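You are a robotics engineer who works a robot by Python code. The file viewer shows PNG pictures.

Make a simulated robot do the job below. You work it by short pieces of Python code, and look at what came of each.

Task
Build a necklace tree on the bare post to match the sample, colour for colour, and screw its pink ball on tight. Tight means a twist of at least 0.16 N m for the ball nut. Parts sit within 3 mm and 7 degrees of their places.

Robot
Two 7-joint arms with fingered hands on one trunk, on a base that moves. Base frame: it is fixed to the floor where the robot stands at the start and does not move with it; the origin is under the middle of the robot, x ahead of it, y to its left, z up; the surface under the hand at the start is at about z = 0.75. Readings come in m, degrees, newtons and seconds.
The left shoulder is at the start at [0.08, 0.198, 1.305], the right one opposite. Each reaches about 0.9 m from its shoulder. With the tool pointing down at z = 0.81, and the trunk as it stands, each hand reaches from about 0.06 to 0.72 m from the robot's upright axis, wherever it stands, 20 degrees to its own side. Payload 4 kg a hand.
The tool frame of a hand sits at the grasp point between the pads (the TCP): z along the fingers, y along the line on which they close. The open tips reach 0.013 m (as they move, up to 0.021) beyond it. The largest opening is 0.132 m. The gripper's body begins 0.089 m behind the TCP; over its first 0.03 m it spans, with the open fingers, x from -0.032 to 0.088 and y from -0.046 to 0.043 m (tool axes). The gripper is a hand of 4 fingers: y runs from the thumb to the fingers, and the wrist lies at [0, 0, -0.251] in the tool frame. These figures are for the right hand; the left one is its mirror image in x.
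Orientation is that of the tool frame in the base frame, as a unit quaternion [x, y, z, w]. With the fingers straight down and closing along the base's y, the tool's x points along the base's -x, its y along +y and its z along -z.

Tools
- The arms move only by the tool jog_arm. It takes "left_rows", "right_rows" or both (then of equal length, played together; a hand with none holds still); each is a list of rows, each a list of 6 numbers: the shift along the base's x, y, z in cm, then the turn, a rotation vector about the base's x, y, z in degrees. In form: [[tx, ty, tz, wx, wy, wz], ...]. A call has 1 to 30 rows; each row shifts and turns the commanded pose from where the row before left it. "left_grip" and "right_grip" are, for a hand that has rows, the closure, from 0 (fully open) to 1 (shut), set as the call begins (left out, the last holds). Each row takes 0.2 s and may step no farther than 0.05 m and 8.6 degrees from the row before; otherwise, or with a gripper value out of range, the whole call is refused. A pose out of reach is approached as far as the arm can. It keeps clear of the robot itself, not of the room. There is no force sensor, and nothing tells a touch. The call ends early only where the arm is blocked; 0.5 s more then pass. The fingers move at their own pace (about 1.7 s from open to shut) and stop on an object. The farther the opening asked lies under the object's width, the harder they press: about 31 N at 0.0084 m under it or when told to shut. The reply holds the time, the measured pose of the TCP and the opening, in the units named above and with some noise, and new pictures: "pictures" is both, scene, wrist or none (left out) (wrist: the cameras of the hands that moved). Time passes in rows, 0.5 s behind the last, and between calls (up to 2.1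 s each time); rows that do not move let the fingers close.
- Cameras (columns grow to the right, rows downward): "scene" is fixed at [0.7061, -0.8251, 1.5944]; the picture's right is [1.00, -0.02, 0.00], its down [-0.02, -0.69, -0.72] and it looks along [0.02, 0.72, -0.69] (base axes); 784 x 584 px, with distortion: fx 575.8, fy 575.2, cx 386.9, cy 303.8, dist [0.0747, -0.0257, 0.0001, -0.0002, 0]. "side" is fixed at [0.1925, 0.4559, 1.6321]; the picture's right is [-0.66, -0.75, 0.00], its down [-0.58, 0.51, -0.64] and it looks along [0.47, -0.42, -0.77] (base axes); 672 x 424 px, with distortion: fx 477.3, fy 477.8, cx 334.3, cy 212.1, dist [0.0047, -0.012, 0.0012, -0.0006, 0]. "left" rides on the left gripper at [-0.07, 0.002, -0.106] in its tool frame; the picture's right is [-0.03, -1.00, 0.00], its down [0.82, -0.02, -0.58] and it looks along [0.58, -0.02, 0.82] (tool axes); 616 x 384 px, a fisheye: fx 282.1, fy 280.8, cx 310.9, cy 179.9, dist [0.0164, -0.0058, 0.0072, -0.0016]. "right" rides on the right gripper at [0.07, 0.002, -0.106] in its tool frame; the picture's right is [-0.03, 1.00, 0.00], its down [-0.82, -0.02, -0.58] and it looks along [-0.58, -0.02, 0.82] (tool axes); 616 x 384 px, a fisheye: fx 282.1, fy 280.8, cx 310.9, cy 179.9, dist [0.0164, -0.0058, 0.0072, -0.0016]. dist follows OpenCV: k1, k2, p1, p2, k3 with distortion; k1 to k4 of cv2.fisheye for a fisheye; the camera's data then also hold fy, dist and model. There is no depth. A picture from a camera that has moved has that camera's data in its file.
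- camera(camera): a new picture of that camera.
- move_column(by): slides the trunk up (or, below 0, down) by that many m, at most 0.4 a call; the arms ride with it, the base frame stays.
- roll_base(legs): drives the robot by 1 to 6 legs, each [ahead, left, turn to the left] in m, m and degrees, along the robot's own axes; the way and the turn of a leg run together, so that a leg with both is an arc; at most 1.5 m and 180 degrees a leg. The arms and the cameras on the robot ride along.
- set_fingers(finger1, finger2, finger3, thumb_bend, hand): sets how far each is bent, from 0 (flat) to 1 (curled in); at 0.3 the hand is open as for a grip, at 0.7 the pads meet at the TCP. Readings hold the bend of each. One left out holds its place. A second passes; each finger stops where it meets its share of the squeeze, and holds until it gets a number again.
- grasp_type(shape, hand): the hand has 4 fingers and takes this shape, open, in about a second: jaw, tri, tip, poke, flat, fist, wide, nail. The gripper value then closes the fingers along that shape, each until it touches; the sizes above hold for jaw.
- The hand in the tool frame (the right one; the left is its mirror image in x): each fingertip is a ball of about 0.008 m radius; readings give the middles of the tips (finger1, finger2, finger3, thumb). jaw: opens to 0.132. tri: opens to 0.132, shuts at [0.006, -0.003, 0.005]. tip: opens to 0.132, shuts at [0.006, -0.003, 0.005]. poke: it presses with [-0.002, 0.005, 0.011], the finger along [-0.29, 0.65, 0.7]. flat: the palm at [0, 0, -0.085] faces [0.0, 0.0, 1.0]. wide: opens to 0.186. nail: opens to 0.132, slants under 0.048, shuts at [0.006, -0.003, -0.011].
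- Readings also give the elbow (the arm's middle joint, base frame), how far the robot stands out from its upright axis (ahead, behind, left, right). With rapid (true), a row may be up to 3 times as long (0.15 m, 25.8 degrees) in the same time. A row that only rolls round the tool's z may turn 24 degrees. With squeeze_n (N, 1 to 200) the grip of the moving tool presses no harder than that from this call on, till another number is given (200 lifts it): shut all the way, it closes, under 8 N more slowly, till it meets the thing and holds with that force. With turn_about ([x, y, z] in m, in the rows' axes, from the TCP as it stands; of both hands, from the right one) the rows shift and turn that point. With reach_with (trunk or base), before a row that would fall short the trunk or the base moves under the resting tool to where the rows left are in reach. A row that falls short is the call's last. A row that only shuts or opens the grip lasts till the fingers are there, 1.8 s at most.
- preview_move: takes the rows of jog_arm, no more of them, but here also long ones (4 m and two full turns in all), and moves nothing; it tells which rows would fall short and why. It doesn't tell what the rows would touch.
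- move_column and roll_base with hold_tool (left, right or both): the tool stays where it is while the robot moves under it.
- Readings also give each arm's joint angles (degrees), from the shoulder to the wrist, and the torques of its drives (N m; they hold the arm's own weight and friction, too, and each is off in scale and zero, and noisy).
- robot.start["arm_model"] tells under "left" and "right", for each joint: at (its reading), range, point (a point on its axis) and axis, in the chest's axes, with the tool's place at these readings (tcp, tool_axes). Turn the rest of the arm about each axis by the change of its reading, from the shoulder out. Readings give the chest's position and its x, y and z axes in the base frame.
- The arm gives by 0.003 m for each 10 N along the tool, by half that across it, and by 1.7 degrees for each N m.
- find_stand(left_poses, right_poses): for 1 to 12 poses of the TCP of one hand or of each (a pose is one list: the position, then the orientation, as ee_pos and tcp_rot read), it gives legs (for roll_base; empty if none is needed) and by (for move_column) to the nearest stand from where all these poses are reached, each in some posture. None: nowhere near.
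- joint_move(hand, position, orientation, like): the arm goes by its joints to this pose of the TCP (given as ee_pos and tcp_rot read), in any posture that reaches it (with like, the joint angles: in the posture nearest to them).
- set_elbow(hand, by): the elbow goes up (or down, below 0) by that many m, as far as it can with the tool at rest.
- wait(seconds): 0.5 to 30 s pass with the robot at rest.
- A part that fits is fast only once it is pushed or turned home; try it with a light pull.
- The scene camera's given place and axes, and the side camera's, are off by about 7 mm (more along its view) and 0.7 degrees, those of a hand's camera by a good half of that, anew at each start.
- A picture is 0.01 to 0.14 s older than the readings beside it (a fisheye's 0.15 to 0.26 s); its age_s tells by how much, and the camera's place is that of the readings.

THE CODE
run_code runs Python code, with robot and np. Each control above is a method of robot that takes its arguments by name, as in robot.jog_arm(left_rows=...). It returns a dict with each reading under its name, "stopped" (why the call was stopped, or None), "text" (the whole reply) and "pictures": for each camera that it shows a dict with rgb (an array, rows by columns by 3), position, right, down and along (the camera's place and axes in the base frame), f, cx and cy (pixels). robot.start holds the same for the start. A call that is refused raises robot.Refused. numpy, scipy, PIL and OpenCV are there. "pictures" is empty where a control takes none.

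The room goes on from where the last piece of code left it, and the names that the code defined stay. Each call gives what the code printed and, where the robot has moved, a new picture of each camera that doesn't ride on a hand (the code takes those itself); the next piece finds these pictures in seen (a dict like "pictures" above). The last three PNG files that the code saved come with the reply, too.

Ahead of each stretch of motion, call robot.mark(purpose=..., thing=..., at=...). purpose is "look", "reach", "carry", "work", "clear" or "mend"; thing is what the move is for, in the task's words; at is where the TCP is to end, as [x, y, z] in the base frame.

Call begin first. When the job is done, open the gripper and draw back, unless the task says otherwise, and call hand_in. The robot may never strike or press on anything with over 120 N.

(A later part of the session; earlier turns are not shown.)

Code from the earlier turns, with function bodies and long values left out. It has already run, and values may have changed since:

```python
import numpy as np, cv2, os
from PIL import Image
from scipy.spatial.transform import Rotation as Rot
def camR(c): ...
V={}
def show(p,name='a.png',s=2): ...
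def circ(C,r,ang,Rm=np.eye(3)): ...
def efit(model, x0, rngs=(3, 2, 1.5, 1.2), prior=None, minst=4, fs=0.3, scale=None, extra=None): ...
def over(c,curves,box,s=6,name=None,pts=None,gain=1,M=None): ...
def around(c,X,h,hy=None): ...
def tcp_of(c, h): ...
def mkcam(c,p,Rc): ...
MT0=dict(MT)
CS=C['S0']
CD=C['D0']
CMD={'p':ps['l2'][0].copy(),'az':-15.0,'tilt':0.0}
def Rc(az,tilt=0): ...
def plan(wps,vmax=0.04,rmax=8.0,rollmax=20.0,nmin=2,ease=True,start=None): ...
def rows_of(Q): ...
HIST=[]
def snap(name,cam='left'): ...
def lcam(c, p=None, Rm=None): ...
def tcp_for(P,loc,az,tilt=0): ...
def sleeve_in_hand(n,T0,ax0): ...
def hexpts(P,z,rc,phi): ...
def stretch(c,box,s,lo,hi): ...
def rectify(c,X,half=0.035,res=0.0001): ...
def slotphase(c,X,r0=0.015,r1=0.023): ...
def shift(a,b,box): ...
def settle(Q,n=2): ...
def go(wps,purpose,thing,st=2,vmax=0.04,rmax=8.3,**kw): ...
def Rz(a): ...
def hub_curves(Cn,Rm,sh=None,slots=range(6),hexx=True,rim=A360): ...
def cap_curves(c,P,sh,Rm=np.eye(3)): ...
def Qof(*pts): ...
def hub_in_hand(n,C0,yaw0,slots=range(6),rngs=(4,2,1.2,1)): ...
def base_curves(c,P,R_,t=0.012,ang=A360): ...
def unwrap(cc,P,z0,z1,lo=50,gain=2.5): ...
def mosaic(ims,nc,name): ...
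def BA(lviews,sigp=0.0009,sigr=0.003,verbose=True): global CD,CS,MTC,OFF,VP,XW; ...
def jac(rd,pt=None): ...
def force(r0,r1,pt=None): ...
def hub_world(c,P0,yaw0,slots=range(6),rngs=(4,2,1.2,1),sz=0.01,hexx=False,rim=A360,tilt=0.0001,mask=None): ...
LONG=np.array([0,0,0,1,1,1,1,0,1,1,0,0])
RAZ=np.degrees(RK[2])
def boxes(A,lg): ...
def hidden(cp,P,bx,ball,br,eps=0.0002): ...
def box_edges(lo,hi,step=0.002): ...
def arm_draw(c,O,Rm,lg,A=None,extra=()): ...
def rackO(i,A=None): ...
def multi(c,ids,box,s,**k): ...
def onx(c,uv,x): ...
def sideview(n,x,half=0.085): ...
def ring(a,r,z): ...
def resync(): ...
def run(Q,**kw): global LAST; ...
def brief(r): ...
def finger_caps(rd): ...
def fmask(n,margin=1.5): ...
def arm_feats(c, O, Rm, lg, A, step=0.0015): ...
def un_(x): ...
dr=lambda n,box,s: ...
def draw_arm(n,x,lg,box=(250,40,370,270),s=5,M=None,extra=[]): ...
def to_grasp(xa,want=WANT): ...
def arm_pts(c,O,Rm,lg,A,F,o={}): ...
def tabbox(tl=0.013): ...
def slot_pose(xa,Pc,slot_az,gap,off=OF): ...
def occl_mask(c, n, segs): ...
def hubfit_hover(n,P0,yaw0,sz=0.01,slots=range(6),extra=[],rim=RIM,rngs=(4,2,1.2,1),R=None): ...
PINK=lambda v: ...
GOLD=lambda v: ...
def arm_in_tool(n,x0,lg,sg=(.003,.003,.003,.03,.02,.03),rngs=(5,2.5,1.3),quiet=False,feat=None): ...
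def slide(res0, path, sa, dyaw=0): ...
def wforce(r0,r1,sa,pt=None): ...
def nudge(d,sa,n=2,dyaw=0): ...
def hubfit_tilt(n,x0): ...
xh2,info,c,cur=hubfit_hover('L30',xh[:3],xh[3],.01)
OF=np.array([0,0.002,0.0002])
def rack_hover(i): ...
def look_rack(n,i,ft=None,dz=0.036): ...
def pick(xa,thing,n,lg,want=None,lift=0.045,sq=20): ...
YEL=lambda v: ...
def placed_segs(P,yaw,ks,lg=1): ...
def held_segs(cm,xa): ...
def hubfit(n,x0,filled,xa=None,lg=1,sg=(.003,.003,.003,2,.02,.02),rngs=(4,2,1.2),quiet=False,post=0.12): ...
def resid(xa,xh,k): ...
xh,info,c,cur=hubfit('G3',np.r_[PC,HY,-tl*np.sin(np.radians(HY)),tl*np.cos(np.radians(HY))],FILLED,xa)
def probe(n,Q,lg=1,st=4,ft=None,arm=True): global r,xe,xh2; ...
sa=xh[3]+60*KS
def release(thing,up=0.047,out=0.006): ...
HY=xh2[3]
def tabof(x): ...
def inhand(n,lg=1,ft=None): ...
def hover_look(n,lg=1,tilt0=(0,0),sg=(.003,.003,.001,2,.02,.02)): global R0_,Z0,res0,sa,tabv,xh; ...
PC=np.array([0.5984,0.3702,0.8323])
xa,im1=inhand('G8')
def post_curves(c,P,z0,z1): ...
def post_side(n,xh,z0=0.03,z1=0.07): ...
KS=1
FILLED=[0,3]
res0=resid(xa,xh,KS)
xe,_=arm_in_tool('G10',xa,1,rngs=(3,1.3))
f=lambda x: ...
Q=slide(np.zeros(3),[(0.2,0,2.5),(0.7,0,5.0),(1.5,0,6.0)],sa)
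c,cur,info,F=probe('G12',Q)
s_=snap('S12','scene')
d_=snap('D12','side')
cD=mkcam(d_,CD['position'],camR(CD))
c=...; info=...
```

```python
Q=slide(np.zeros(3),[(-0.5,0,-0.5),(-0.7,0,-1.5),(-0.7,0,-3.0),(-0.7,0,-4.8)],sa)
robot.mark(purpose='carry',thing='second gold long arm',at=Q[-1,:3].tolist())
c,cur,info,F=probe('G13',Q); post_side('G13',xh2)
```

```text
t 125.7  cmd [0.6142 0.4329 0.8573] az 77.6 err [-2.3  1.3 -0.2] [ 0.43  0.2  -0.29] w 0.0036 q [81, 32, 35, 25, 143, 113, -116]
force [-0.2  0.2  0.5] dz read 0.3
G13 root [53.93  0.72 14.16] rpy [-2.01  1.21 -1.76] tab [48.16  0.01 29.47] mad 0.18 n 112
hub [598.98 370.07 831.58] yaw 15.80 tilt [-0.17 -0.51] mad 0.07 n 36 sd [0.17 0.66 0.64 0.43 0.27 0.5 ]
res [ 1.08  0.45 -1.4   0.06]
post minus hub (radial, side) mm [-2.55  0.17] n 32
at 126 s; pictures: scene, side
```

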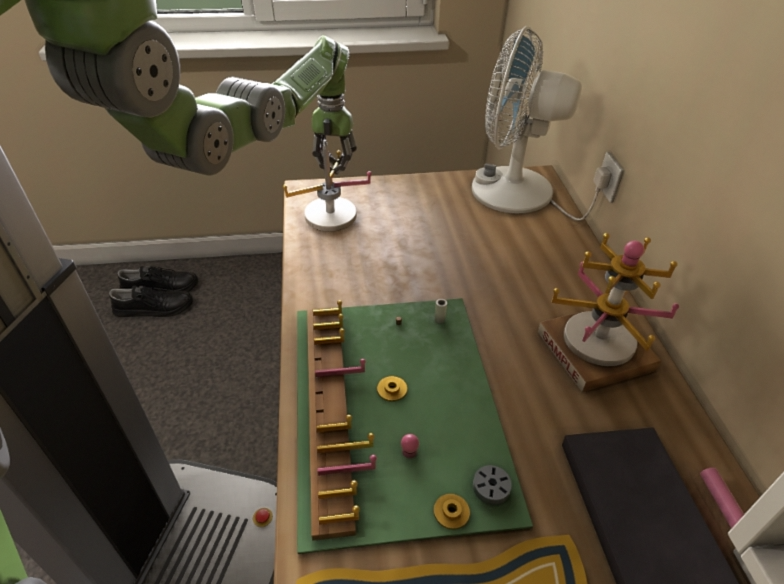

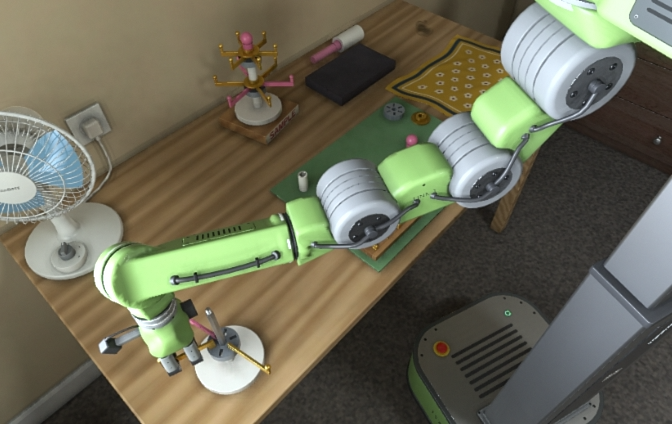

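```python
import inspect
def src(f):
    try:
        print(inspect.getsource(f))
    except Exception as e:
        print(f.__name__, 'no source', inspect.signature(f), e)
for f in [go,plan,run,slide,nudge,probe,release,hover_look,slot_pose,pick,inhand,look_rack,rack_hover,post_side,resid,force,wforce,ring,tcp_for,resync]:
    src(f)
print(CMD, xa, xh, sa, KS, FILLED, HY, PC)
```

```text
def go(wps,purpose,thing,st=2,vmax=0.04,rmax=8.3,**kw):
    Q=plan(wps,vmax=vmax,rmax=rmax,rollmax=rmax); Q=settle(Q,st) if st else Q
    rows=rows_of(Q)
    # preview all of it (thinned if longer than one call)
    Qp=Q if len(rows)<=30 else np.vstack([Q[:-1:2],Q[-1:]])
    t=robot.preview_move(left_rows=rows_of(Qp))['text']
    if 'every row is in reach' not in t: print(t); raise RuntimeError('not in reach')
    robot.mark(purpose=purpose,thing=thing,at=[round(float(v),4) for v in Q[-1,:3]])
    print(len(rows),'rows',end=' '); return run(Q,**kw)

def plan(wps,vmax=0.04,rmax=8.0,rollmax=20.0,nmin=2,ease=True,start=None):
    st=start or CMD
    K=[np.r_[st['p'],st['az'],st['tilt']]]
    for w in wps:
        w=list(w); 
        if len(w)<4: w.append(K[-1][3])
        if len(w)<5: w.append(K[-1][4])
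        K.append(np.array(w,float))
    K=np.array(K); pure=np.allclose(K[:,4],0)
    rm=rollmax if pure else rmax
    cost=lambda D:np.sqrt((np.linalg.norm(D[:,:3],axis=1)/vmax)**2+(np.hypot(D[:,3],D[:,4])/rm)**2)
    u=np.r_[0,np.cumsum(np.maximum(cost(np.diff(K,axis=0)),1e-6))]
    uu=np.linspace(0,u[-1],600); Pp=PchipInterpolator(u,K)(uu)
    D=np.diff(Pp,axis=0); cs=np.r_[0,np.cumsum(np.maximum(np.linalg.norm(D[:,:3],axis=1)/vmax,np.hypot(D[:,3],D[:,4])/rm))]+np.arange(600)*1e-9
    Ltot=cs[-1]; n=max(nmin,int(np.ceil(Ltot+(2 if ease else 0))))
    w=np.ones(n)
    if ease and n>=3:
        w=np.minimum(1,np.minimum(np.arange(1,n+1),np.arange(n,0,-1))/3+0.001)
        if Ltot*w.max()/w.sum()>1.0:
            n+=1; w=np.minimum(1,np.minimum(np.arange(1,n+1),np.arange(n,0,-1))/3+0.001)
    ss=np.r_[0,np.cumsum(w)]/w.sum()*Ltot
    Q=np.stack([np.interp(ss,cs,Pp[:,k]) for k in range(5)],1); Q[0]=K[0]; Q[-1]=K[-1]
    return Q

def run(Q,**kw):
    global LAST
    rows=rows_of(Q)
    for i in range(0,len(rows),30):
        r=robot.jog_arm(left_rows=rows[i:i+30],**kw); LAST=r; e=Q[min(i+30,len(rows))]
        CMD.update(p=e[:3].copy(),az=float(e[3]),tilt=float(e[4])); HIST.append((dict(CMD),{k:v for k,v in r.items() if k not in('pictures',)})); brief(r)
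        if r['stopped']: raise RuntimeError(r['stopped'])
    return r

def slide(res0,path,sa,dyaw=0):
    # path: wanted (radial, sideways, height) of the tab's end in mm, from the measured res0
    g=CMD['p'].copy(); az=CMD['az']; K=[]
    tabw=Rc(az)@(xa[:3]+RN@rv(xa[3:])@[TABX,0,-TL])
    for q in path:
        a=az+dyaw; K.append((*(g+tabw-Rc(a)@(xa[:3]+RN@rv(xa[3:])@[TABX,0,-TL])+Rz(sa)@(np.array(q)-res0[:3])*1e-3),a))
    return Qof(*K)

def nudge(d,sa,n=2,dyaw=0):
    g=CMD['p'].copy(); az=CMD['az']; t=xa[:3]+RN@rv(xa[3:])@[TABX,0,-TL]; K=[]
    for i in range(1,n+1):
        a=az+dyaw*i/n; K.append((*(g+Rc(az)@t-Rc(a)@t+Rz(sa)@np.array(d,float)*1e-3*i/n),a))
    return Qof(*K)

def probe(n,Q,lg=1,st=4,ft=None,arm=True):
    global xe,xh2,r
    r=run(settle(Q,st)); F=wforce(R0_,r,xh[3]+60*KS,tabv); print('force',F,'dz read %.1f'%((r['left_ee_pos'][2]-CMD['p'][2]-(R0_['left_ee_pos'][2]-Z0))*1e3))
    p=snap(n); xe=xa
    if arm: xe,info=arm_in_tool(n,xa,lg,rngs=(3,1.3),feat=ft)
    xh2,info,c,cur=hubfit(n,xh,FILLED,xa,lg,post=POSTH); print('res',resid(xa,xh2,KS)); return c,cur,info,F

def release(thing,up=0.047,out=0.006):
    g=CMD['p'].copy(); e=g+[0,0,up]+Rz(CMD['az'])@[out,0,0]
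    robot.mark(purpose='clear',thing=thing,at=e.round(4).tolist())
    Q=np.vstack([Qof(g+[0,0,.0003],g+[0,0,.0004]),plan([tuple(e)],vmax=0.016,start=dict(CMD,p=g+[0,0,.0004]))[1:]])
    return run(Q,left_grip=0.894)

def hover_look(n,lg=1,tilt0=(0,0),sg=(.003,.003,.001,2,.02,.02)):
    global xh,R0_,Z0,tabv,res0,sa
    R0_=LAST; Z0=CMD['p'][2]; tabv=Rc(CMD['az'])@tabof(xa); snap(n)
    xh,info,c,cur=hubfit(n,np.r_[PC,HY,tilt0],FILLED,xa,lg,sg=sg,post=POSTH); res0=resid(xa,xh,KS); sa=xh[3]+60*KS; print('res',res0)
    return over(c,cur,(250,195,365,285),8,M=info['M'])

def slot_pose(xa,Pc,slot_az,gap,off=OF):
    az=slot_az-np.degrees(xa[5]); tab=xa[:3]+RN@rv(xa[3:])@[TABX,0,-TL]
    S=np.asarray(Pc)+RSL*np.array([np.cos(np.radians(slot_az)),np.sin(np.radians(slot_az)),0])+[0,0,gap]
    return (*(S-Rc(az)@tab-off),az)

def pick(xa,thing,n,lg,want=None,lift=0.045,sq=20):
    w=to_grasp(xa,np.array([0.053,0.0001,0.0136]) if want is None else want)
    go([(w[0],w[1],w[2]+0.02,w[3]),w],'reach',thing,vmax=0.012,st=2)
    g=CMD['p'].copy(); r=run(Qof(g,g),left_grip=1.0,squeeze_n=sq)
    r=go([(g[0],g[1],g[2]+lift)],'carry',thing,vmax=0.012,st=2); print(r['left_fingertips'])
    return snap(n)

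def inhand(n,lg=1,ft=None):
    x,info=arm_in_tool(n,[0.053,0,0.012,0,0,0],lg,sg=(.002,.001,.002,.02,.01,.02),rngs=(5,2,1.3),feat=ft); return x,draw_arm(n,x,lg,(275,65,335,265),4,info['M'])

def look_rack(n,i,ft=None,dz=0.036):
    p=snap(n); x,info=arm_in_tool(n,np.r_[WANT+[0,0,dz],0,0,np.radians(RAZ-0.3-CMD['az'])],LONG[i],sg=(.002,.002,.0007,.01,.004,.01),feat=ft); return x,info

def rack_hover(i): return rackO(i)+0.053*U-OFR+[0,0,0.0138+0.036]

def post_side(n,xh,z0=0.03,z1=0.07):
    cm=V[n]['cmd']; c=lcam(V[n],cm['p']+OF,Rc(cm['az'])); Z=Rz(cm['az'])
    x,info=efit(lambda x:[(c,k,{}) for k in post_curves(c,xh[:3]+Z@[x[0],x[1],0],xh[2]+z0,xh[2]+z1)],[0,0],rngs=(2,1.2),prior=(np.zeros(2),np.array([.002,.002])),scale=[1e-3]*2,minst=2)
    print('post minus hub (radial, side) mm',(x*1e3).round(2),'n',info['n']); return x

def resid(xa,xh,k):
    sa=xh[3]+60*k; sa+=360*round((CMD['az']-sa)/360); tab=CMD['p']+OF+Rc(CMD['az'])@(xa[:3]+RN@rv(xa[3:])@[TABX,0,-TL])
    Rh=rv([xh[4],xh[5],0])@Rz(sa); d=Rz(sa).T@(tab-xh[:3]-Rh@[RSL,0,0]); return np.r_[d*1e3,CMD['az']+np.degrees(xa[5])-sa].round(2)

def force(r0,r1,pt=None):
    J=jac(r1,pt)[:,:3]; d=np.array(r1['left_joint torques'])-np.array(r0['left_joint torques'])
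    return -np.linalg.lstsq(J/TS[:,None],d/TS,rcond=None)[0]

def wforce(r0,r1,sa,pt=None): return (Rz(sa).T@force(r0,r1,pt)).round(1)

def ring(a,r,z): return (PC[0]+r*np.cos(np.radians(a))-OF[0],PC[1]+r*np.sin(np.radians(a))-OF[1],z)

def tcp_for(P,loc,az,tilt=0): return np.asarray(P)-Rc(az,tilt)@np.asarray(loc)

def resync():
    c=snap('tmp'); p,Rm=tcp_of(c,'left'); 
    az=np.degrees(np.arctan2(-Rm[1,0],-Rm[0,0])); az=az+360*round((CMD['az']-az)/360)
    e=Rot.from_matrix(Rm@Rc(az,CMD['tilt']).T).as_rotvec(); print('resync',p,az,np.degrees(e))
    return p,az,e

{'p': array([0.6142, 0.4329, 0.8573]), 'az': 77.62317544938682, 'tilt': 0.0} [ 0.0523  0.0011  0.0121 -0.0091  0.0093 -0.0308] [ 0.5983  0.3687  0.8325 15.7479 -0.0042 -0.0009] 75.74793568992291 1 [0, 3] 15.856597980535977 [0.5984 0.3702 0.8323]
at 126 s; pictures: none, as the robot has not moved
```

```python
robot.mark(purpose='carry',thing='gold long arm',at=(CMD['p']+[0,0,-0.0125]).round(4).tolist())
Q=slide(np.zeros(3),[(-0.2,0,-1.5),(-0.3,0,-4.0)],sa)
c,cur,info,F=probe('G14',Q,1,st=2)
im=over(c,cur,(250,195,365,285),8,M=info['M']); im.save('o.png') if hasattr(im,'save') else print(type(im))
```

```text
t 126.6  cmd [0.6141 0.4326 0.8533] az 77.6 err [-1.6  2.2  0.9] [ 0.43  0.2  -0.29] w 0.0036 q [81, 32, 35, 25, 143, 112, -115]
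force [ 0.2 -0.1  0.3] dz read 1.4
G14 root [53.97  0.75 14.19] rpy [-1.97  1.29 -1.79] tab [48.22  0.04 29.51] mad 0.18 n 112
hub [599.06 370.67 831.84] yaw 16.29 tilt [-0.41 -0.28] mad 0.07 n 40 sd [0.11 0.36 0.33 0.31 0.23 0.32]
res [ 0.18  0.21 -5.56 -0.44]
<class 'numpy.ndarray'>
at 127 s; pictures: scene, side
```

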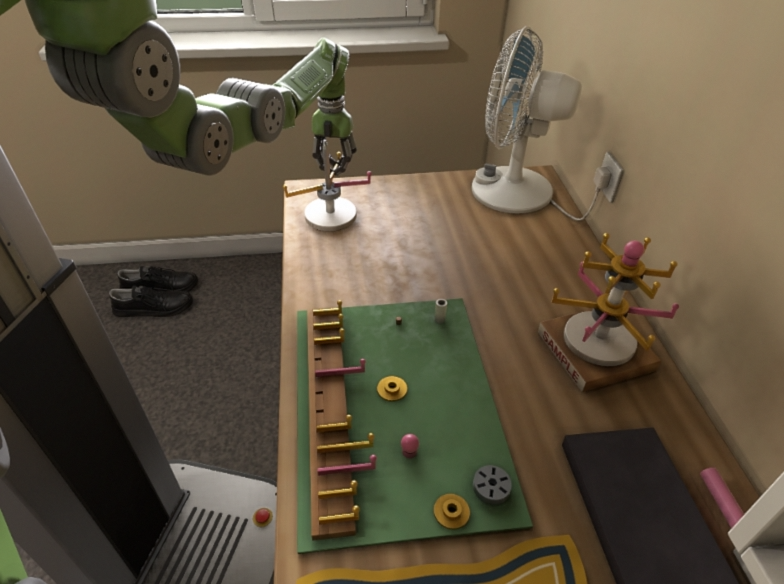

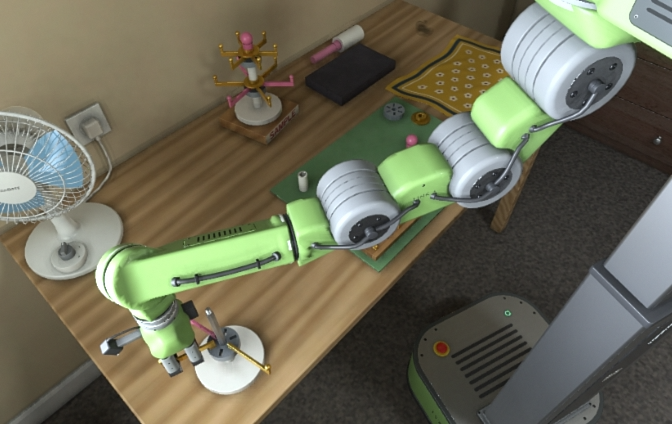

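```python
Q=slide(np.zeros(3),[(0,0,-3),(0,0,-6.5),(0,0,-8.7)],sa)
c,cur,info,F=probe('G15',Q,1,st=3)
im=over(c,cur,(250,195,365,285),8,M=info['M'])
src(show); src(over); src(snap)
```

```text
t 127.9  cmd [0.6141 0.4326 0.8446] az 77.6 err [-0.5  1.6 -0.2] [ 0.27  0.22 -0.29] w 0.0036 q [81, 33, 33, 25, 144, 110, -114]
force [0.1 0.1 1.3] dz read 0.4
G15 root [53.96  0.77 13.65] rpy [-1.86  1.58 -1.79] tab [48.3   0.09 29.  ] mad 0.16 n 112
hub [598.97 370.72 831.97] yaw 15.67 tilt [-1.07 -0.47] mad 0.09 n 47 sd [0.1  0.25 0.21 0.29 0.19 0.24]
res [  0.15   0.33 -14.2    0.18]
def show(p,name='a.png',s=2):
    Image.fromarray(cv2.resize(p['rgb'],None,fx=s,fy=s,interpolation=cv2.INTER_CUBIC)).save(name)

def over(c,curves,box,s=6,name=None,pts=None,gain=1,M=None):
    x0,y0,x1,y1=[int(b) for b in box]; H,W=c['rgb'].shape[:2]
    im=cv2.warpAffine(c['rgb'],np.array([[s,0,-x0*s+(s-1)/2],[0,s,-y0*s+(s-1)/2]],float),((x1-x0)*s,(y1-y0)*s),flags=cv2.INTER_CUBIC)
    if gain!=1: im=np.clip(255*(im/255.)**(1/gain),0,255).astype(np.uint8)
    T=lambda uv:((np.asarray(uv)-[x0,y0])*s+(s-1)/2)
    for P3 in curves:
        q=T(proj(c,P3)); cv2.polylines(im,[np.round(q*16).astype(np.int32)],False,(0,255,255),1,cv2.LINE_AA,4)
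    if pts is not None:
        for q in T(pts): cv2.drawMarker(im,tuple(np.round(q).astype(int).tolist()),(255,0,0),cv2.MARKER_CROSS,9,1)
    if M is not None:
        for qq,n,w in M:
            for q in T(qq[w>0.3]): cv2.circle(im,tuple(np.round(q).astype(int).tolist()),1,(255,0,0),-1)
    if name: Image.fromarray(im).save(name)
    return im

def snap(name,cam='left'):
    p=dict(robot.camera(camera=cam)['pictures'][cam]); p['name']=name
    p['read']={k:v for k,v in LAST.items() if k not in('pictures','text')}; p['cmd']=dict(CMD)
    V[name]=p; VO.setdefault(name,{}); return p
at 128 s; pictures: scene, side
```

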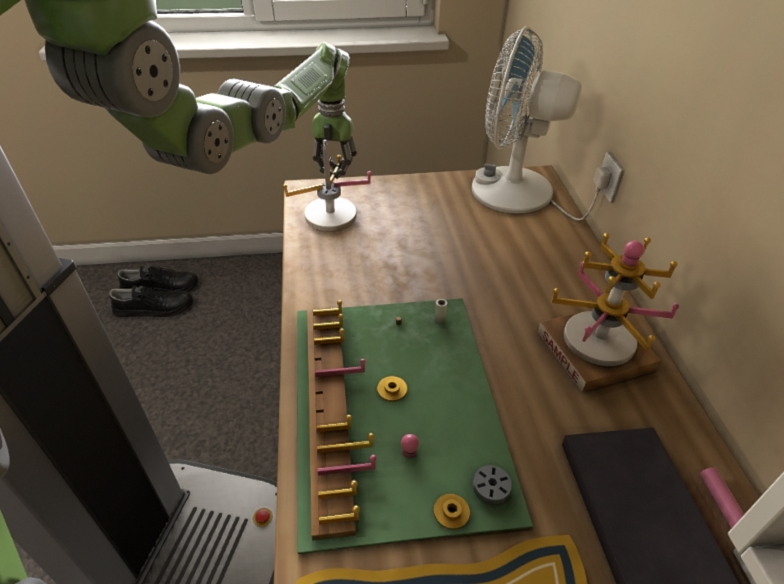

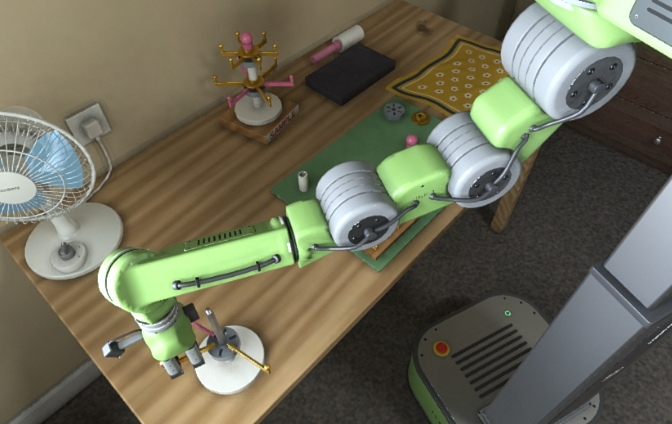

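```python
r=release('gold long arm'); FILLED=[0,1,3]
for h,_ in HIST[-40:]: print(h['p'].round(4),round(h['az'],1),h['tilt'])
for i in range(12): print(i,LONG[i],rack_hover(i).round(4))
p=snap('G16'); show(p,'a.png',2)
```

```text
t 130.5  cmd [0.6154 0.4384 0.8916] az 77.6 err [-1.   1.5  0.1] [ 0.43  0.2  -0.12] w 0.0144 q [81, 34, 39, 24, 140, 118, -119]
[ 0.7305 -0.4096  0.7745] 165.0 0.0
[0.5732 0.3017 0.9647] 269.1 0.0
[0.599  0.3685 0.9822] 269.1 0.0
[0.598  0.3682 0.9562] 269.1 0.0
[0.5976 0.3682 0.9342] 268.1 0.0
[0.5977 0.3685 0.881 ] 268.1 0.0
[0.5977 0.3685 0.881 ] 268.1 0.0
[ 0.6442 -0.1178  0.83  ] 5.1 0.0
[ 0.6442 -0.1178  0.83  ] 5.1 0.0
[ 0.6442 -0.1191  0.7887] 4.7 0.0
[ 0.6443 -0.1202  0.7893] 4.7 0.0
[ 0.6443 -0.1202  0.8293] 4.7 0.0
[0.6616 0.3885 0.8654] 16.2 0.0
[0.6611 0.3871 0.8604] 16.6 0.0
[0.6601 0.3876 0.8548] 16.6 0.0
[0.6603 0.387  0.8548] 16.6 0.0
[0.6614 0.3872 0.8548] 16.6 0.0
[0.662  0.3872 0.8445] 16.1 0.0
[0.6621 0.3872 0.8427] 16.1 0.0
[0.6661 0.3872 0.8847] 16.1 0.0
[ 0.6505 -0.1981  0.8259] 4.8 0.0
[ 0.6514 -0.1987  0.7887] 4.8 0.0
[ 0.6514 -0.1987  0.7887] 4.8 0.0
[ 0.6514 -0.1987  0.8337] 4.8 0.0
[0.5348 0.3509 0.8641] 196.2 0.0
[0.5347 0.3492 0.8576] 196.2 0.0
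[0.5351 0.3493 0.845 ] 196.2 0.0
[0.5294 0.3476 0.892 ] 196.2 0.0
[ 0.654  -0.2374  0.8259] 4.8 0.0
[ 0.6544 -0.2383  0.789 ] 4.8 0.0
[ 0.6544 -0.2383  0.789 ] 4.8 0.0
[ 0.6544 -0.2383  0.834 ] 4.8 0.0
[0.614  0.4326 0.8642] 77.6 0.0
[0.6137 0.4305 0.8561] 77.6 0.0
[0.614  0.4321 0.8561] 77.6 0.0
[0.6143 0.4335 0.8621] 77.6 0.0
[0.6142 0.4329 0.8573] 77.6 0.0
[0.6141 0.4326 0.8533] 77.6 0.0
[0.6141 0.4326 0.8446] 77.6 0.0
[0.6154 0.4384 0.8916] 77.6 0.0
0 0 [ 0.6329 -0.0017  0.8259]
1 0 [ 0.6364 -0.041   0.8259]
2 0 [ 0.64   -0.0803  0.8259]
3 1 [ 0.6435 -0.1196  0.8259]
4 1 [ 0.647  -0.1589  0.8259]
5 1 [ 0.6505 -0.1981  0.8259]
6 1 [ 0.654  -0.2374  0.8259]
7 0 [ 0.6575 -0.2767  0.8259]
8 1 [ 0.661  -0.316   0.8259]
9 1 [ 0.6646 -0.3553  0.8259]
10 0 [ 0.6681 -0.3946  0.8259]
11 0 [ 0.6716 -0.4339  0.8259]
at 131 s; pictures: scene, side, a.png
```

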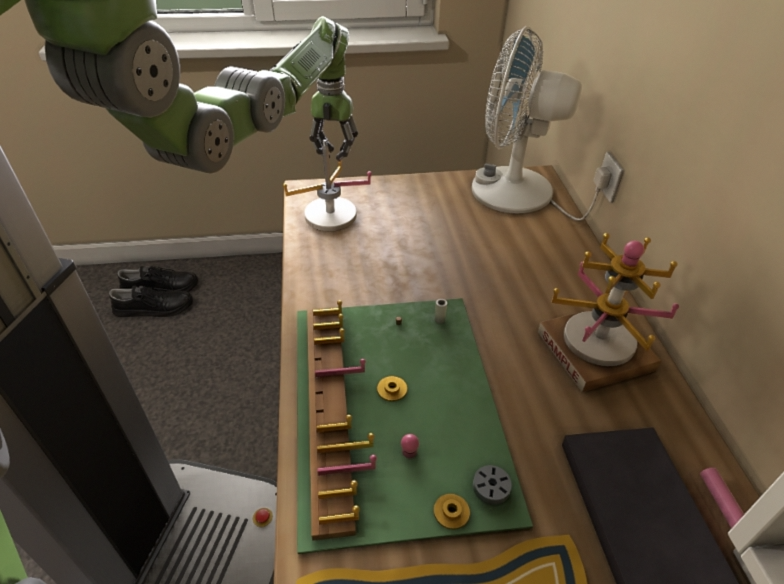

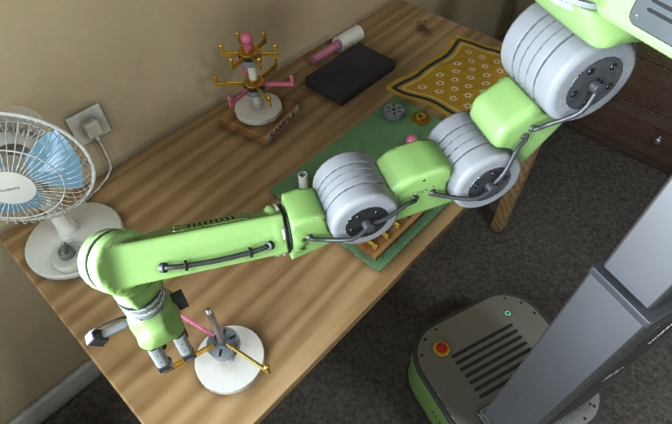

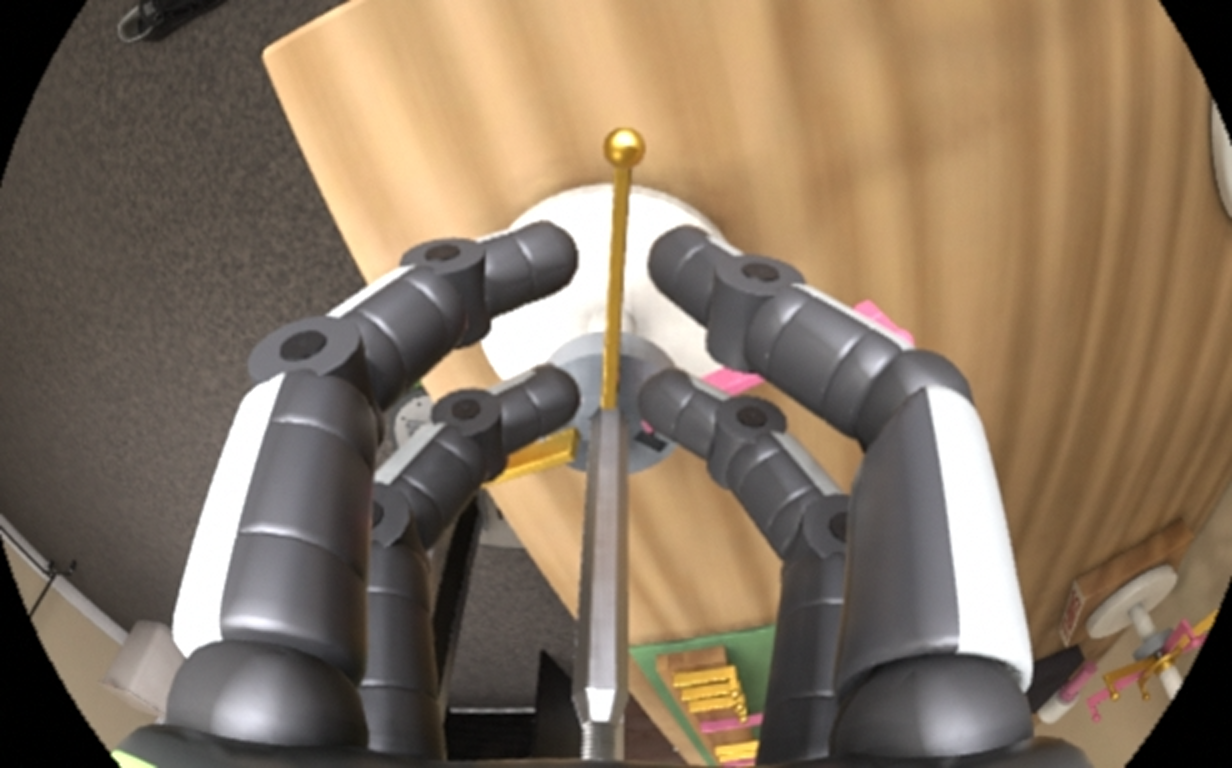

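```python
r=go([(*ring(45,0.09,0.905),55),(*ring(-5,0.11,0.905),30),(0.735,0.17,0.895,10),(0.73,-0.06,0.865,4.8),(0.665,-0.15,0.84,4.8),(*rack_hover(4),RAZ-0.3)],'reach','pink long arm',st=4,vmax=0.045)
xa,info=look_rack('H1',4,ft=PINK); 
Image.fromarray(draw_arm('H1',xa,1,(265,85,345,265),5,info['M'])).save('a.png')
```

```text
25 rows t 136.9  cmd [ 0.647  -0.1589  0.8259] az 4.8 err [-0.8  3.2  1.7] [0.57 0.14 0.12] w 0.0144 q [-1, -46, 64, 86, 131, 132, -118]
H1 root [51.62 -0.32 50.27] rpy [-0.11  0.33 -0.15] tab [45.6  -0.36 65.5 ] mad 0.10 n 158
at 137 s; pictures: scene, side, a.png
```

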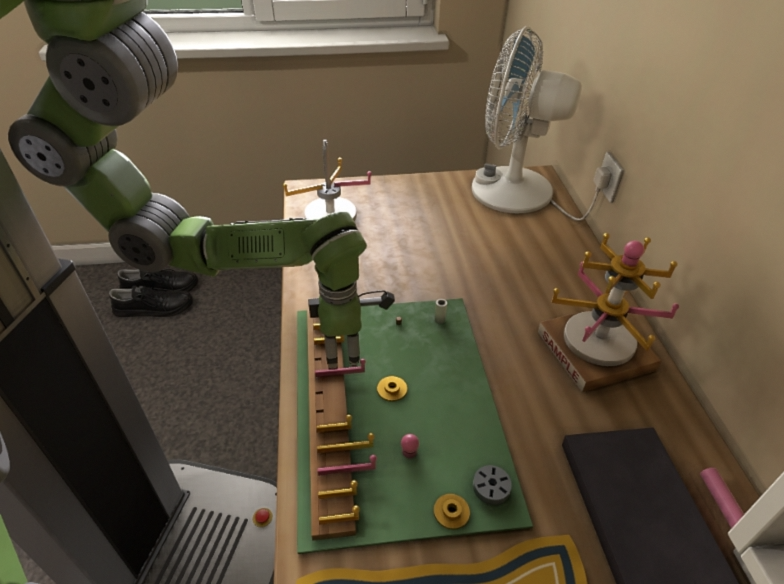

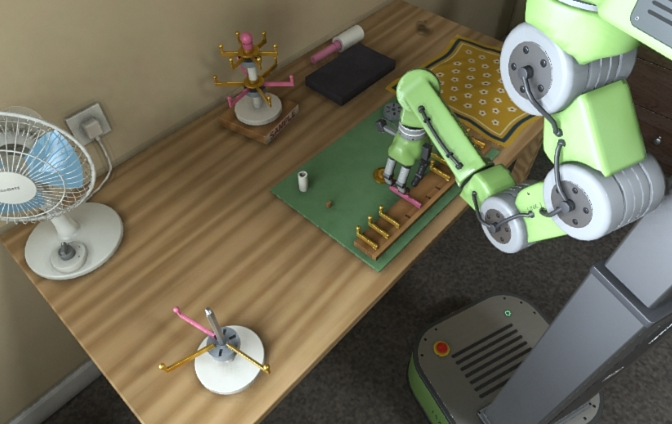

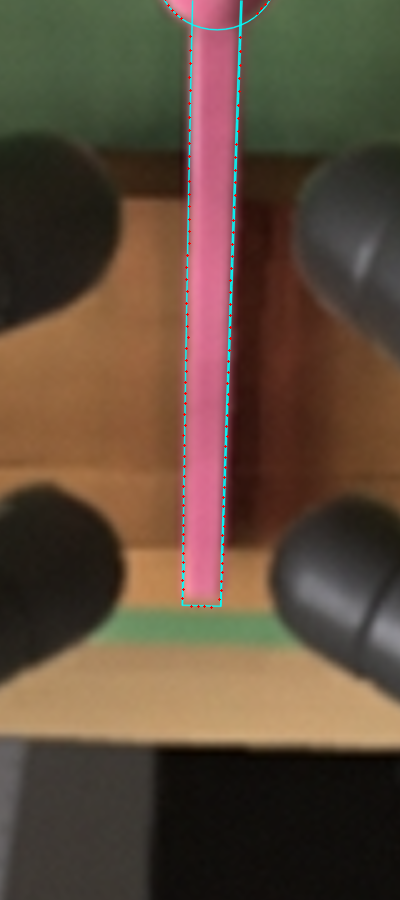

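```python
xa[1]+=0.0003; xa[5]=0
p=pick(xa,'pink long arm','H2',1)
xa,im=inhand('H2',1,PINK); Image.fromarray(im).save('a.png')
```

```text
8 rows t 138.6  cmd [ 0.6484 -0.1589  0.7892] az 4.8 err [-0.4  3.1 -0.6] [0.57 0.02 0.12] w 0.0144 q [-1, -42, 57, 85, 136, 124, -113]
t 139.9  cmd [ 0.6484 -0.1589  0.7892] az 4.8 err [-0.4  3.1 -0.6] [0.57 0.14 0.12] w 0.003 q [-1, -42, 57, 85, 136, 124, -113]
8 rows t 141.7  cmd [ 0.6484 -0.1589  0.8342] az 4.8 err [ 0.1  2.4 -0.3] [0.57 0.14 0.12] w 0.0027 q [-1, -46, 66, 86, 130, 134, -119]
[[-0.0174, 0.0064, 0.005], [0.0179, 0.0077, 0.005], [0.0173, -0.0083, 0.0037], [-0.018, -0.0071, 0.0041]]
H2 root [53.26  0.02 12.3 ] rpy [-0.51  0.47 -0.92] tab [47.29 -0.22 27.54] mad 0.18 n 120
at 142 s; pictures: scene, side, a.png
```

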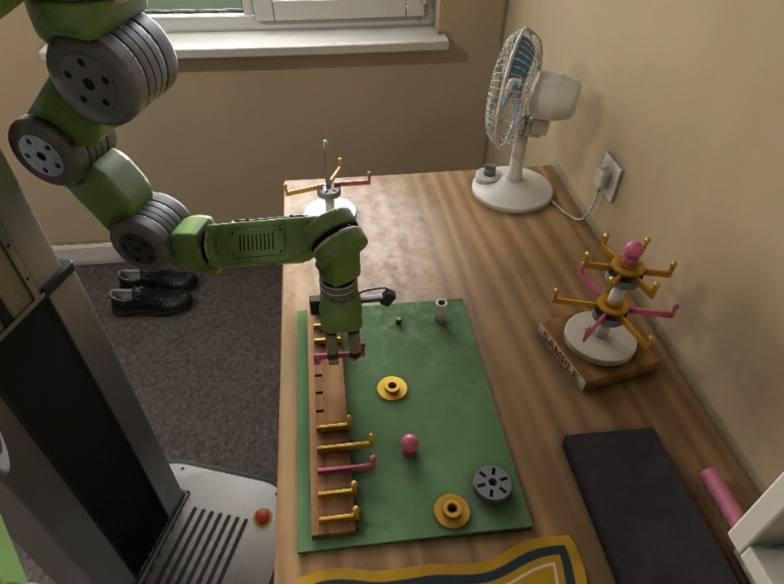

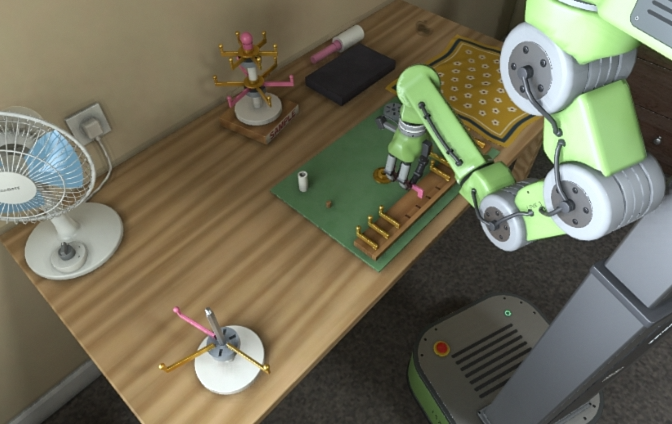

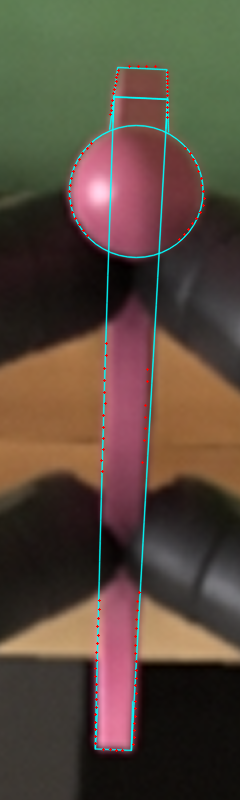

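```python
KS=2; HY=15.8
w=slot_pose(xa,PC,HY+60*KS,0.005); print(w)
r=go([(0.69,-0.135,0.858,6),(0.725,-0.03,0.882,20),(0.63,0.19,0.905,70),(*ring(215,0.10,0.905),115),(*ring(165,0.088,0.903),132),(w[0]-0.003,w[1]+0.002,w[2]+0.018,w[3]),w],'carry','pink long arm',st=4,vmax=0.045)
Image.fromarray(hover_look('H3',1)).save('a.png'); post_side('H3',xh)
```

```text
(np.float64(0.5503896005453924), np.float64(0.414515994515742), np.float64(0.8646628157389156), np.float64(136.72255871279614))
25 rows t 147.6  cmd [0.5504 0.4145 0.8647] az 136.7 err [-0.2  2.5 -0.2] [-0.13  0.3  -0.05] w 0.0027 q [87, 23, 31, 50, 132, 131, -73]
hub [599.6  369.65 832.37] yaw 15.46 tilt [-0.33 -0.32] mad 0.07 n 27 sd [0.56 0.62 0.61 0.85 0.67 0.59]
res [ 1.58 -0.15  5.11  0.34]
post minus hub (radial, side) mm [ 0.95 -0.02] n 32
at 148 s; pictures: scene, side, a.png
```

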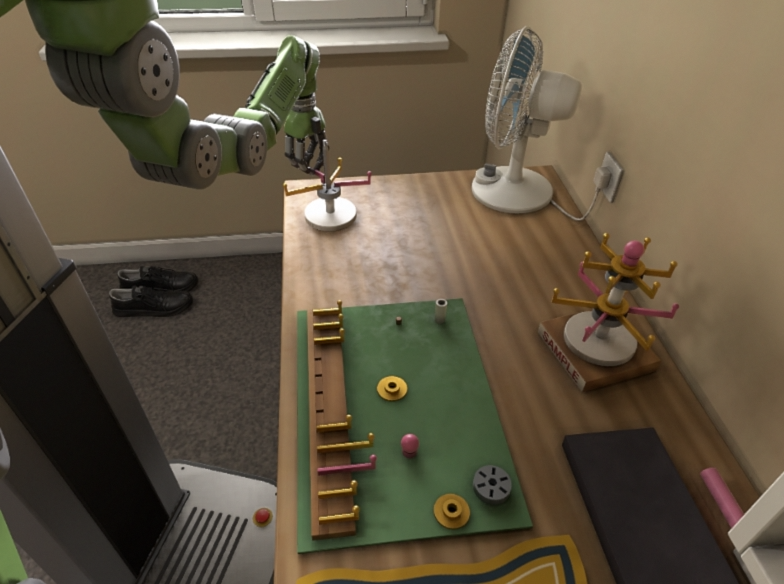

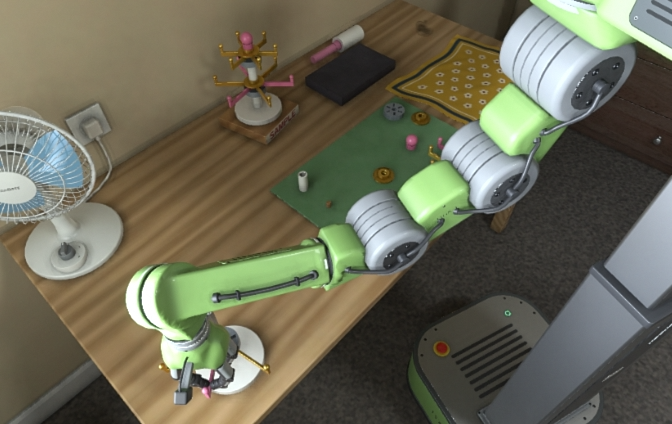

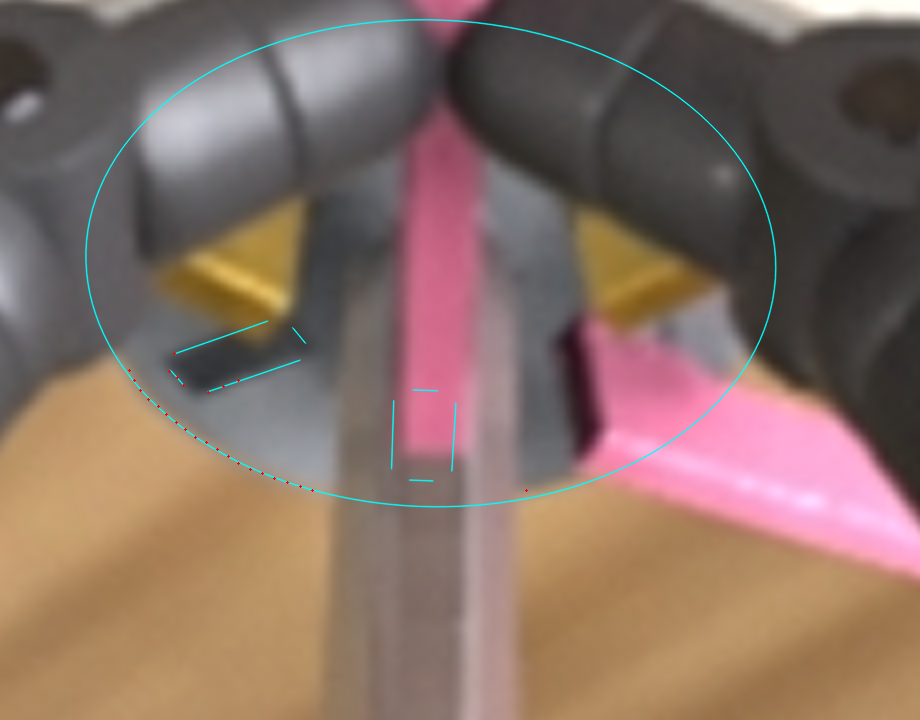

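```python
res0[0]=0.8; res0[1]=-0.1
robot.mark(purpose='carry',thing='pink long arm',at=(CMD['p']+[0,0,-0.0195]).round(4).tolist())
Q=slide(res0,[(0.4,0,3),(0.3,0,0.5),(0.3,0,-1.5),(0.3,0,-3.5)],sa)
c,cur,info,F=probe('H4',Q,1,st=3,ft=PINK)
over(c,cur,(250,195,365,285),8,name='a.png',M=info['M']); post_side('H4',xh2)
```

```text
t 149.1  cmd [0.5507 0.4141 0.8561] az 136.7 err [ 0.4  3.3 -1.2] [-0.13  0.3  -0.05] w 0.0029 q [87, 24, 29, 50, 134, 129, -71]
force [ 0.2 -1.1 -0.8] dz read -1.0
H4 root [52.4  -0.33 12.21] rpy [ 0.05 -0.04 -0.65] tab [46.29 -0.38 27.41] mad 0.23 n 111
hub [600.22 368.71 831.84] yaw 15.29 tilt [-0.72 -0.14] mad 0.07 n 35 sd [0.58 0.67 0.45 0.66 0.57 0.53]
res [ 2.18 -0.22 -2.93  0.51]
post minus hub (radial, side) mm [1.77 0.1 ] n 30
at 149 s; pictures: scene, side, a.png
```

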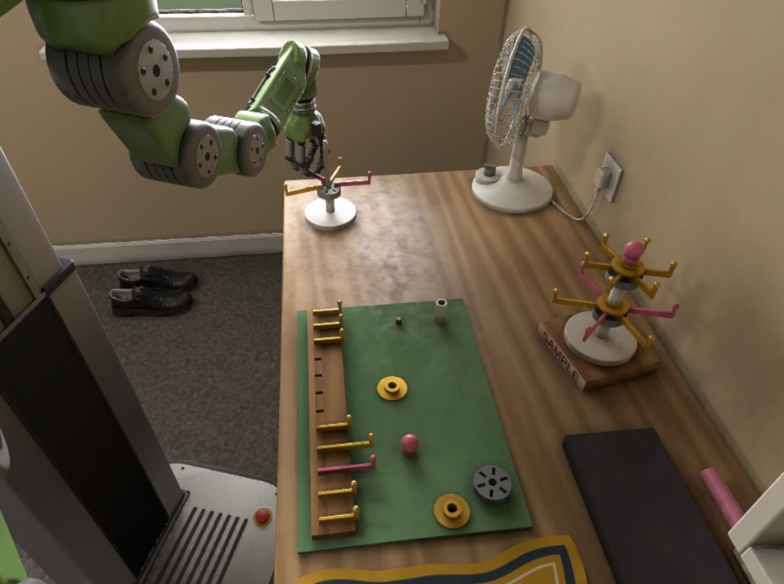

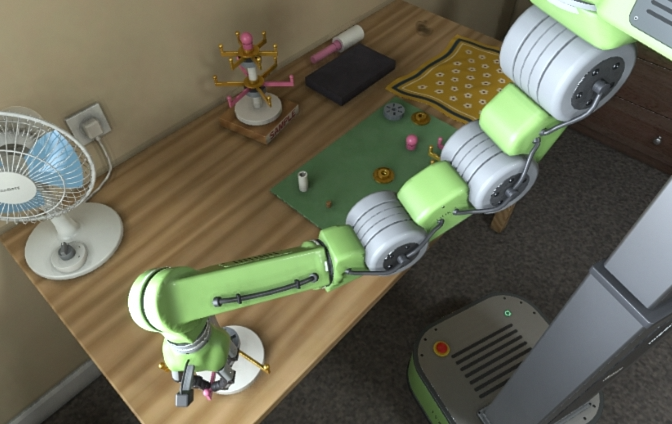

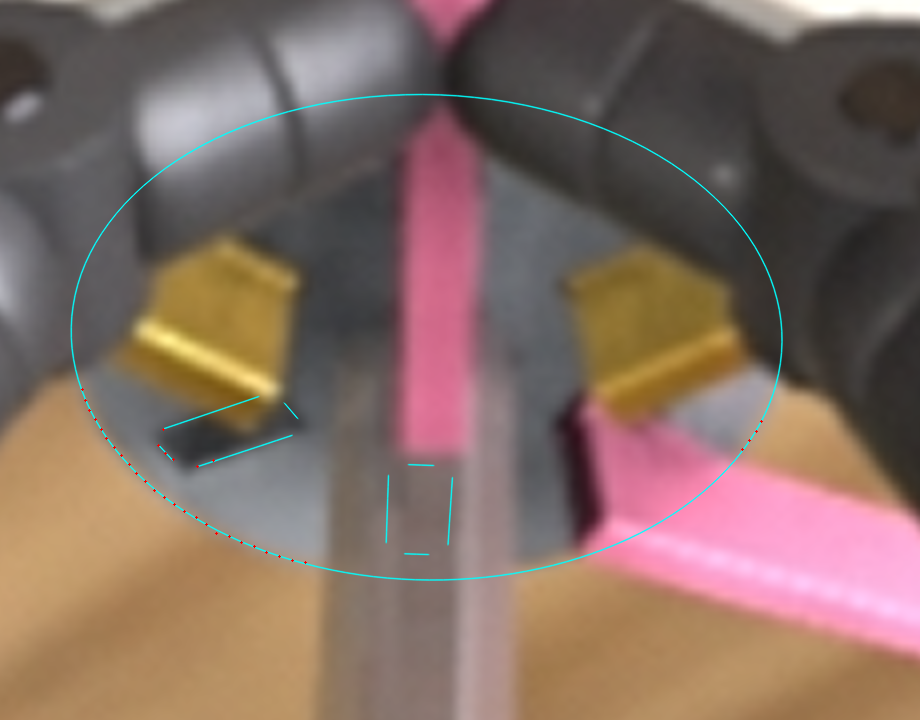

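```python
Q=slide(np.zeros(3),[(-0.3,0,-1.5),(-0.4,0,-4.5),(-0.4,0,-8),(-0.4,0,-10.8)],sa)
c,cur,info,F=probe('H5',Q,1,st=3,ft=PINK)
over(c,cur,(250,195,365,295),8,name='a.png',M=info['M']); post_side('H5',xh2)
```

```text
t 150.6  cmd [0.551  0.4138 0.8453] az 136.7 err [-2.2  3.5  0.6] [-0.13  0.3  -0.05] w 0.0032 q [87, 24, 28, 50, 135, 127, -70]
force [ 0.3 -0.6 -0.3] dz read 0.8
H5 root [53.71 -0.34 13.  ] rpy [ 0.29  0.79 -0.56] tab [47.82 -0.33 28.29] mad 0.18 n 113
hub [600.39 369.52 831.31] yaw 15.49 tilt [-0.97 -0.98] mad 0.06 n 35 sd [0.25 0.29 0.29 0.52 0.26 0.4 ]
res [  1.34   0.41 -12.94   0.31]
post minus hub (radial, side) mm [ 1.81 -0.06] n 32
at 151 s; pictures: scene, side, a.png
```

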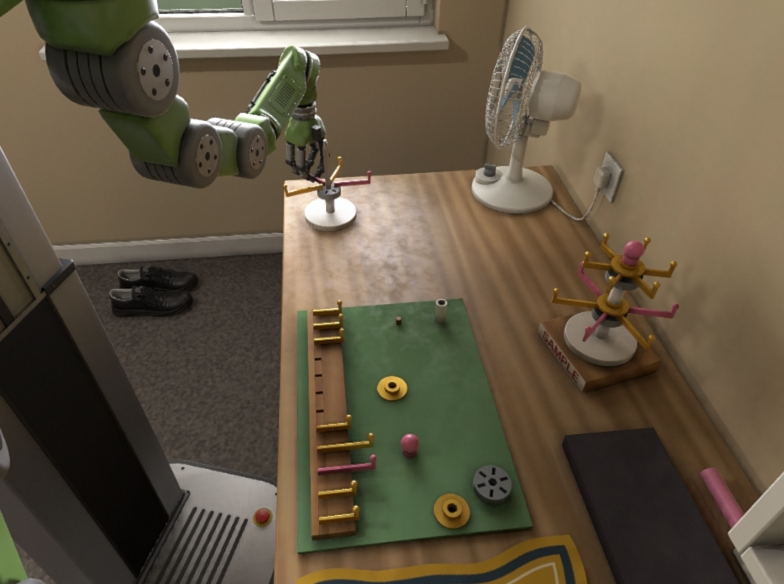

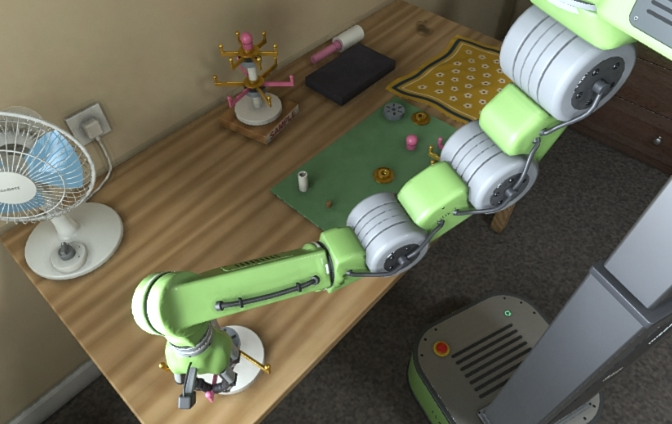

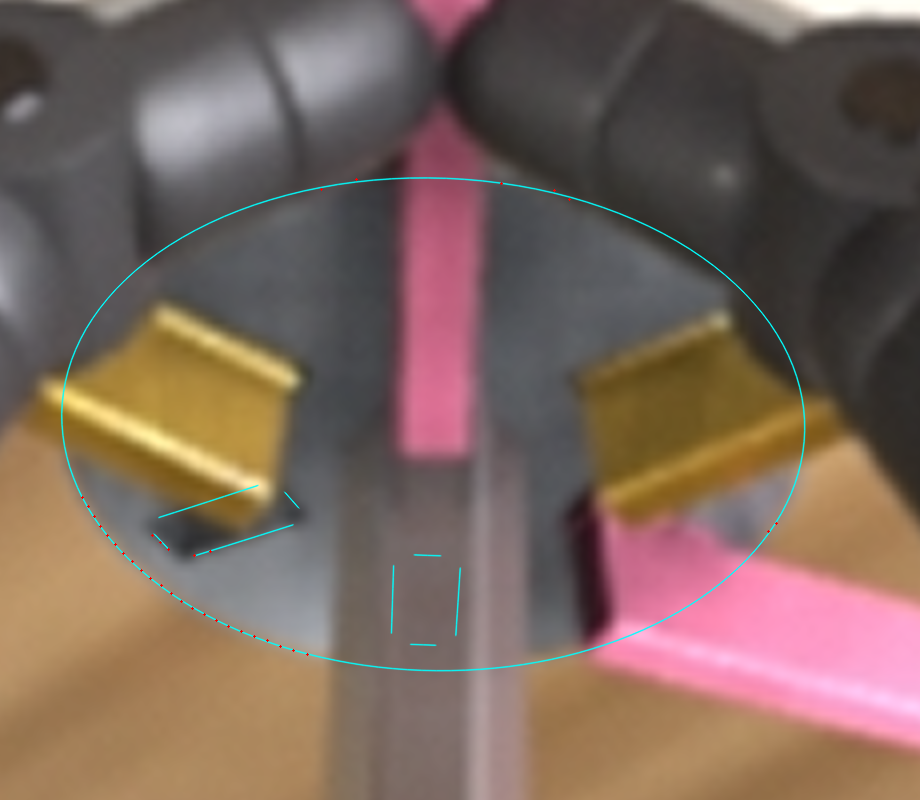

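```python
def release_go(thing,wps,thing2,up=0.047,out=0.006,vmax=0.045,st=4,grip=0.894):
    g=CMD['p'].copy(); e=g+[0,0,up]+Rz(CMD['az'])@[out,0,0]
    Q1=np.vstack([Qof(g+[0,0,.0003],g+[0,0,.0004]),plan([tuple(e)],vmax=0.016,start=dict(CMD,p=g+[0,0,.0004]))[1:]])
    Q2=settle(plan(wps,vmax=vmax,rmax=8.3,rollmax=8.3,start=dict(CMD,p=e)),st)
    Qp=np.vstack([Q1[:1],Q1[-1:],Q2[1:-1:2],Q2[-1:]]); t=robot.preview_move(left_rows=rows_of(Qp))['text']
    if 'every row is in reach' not in t: print(t); raise RuntimeError('not in reach')
    robot.mark(purpose='clear',thing=thing,at=e.round(4).tolist()); run(Q1,left_grip=grip); snap('rel')
    robot.mark(purpose='reach',thing=thing2,at=Q2[-1,:3].round(4).tolist()); print(len(Q2)-1,'rows',end=' '); return run(Q2)
r=release_go('pink long arm',[(*ring(170,0.092,0.905),130),(*ring(218,0.105,0.905),110),(0.63,0.19,0.9,65),(0.735,-0.04,0.88,15),(0.715,-0.25,0.855,4.8),(0.672,-0.345,0.838,4.8),(*rack_hover(9),RAZ-0.3)],'pink long arm')
FILLED=[0,1,2,3]
show(V['rel'],'b.png',1.5)
xa,info=look_rack('I1',9,ft=PINK); 
Image.fromarray(draw_arm('I1',xa,1,(265,65,345,245),5,info['M'])).save('a.png')
```

```text
t 153.3  cmd [0.5466 0.4179 0.8923] az 136.7 err [-0.8  2.4 -0.2] [-0.13  0.3  -0.05] w 0.0137 q [87, 23, 35, 49, 128, 136, -77]
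30 rows t 160.2  cmd [ 0.6646 -0.3553  0.8259] az 4.8 err [-0.4  1.3 -0.4] [0.45 0.25 0.  ] w 0.0138 q [-29, -15, 52, 69, 129, 135, -92]
I1 root [52.68  0.65 50.05] rpy [ 0.03  0.1  -0.08] tab [46.61  0.65 65.26] mad 0.14 n 160
at 160 s; pictures: scene, side, b.png, a.png
```

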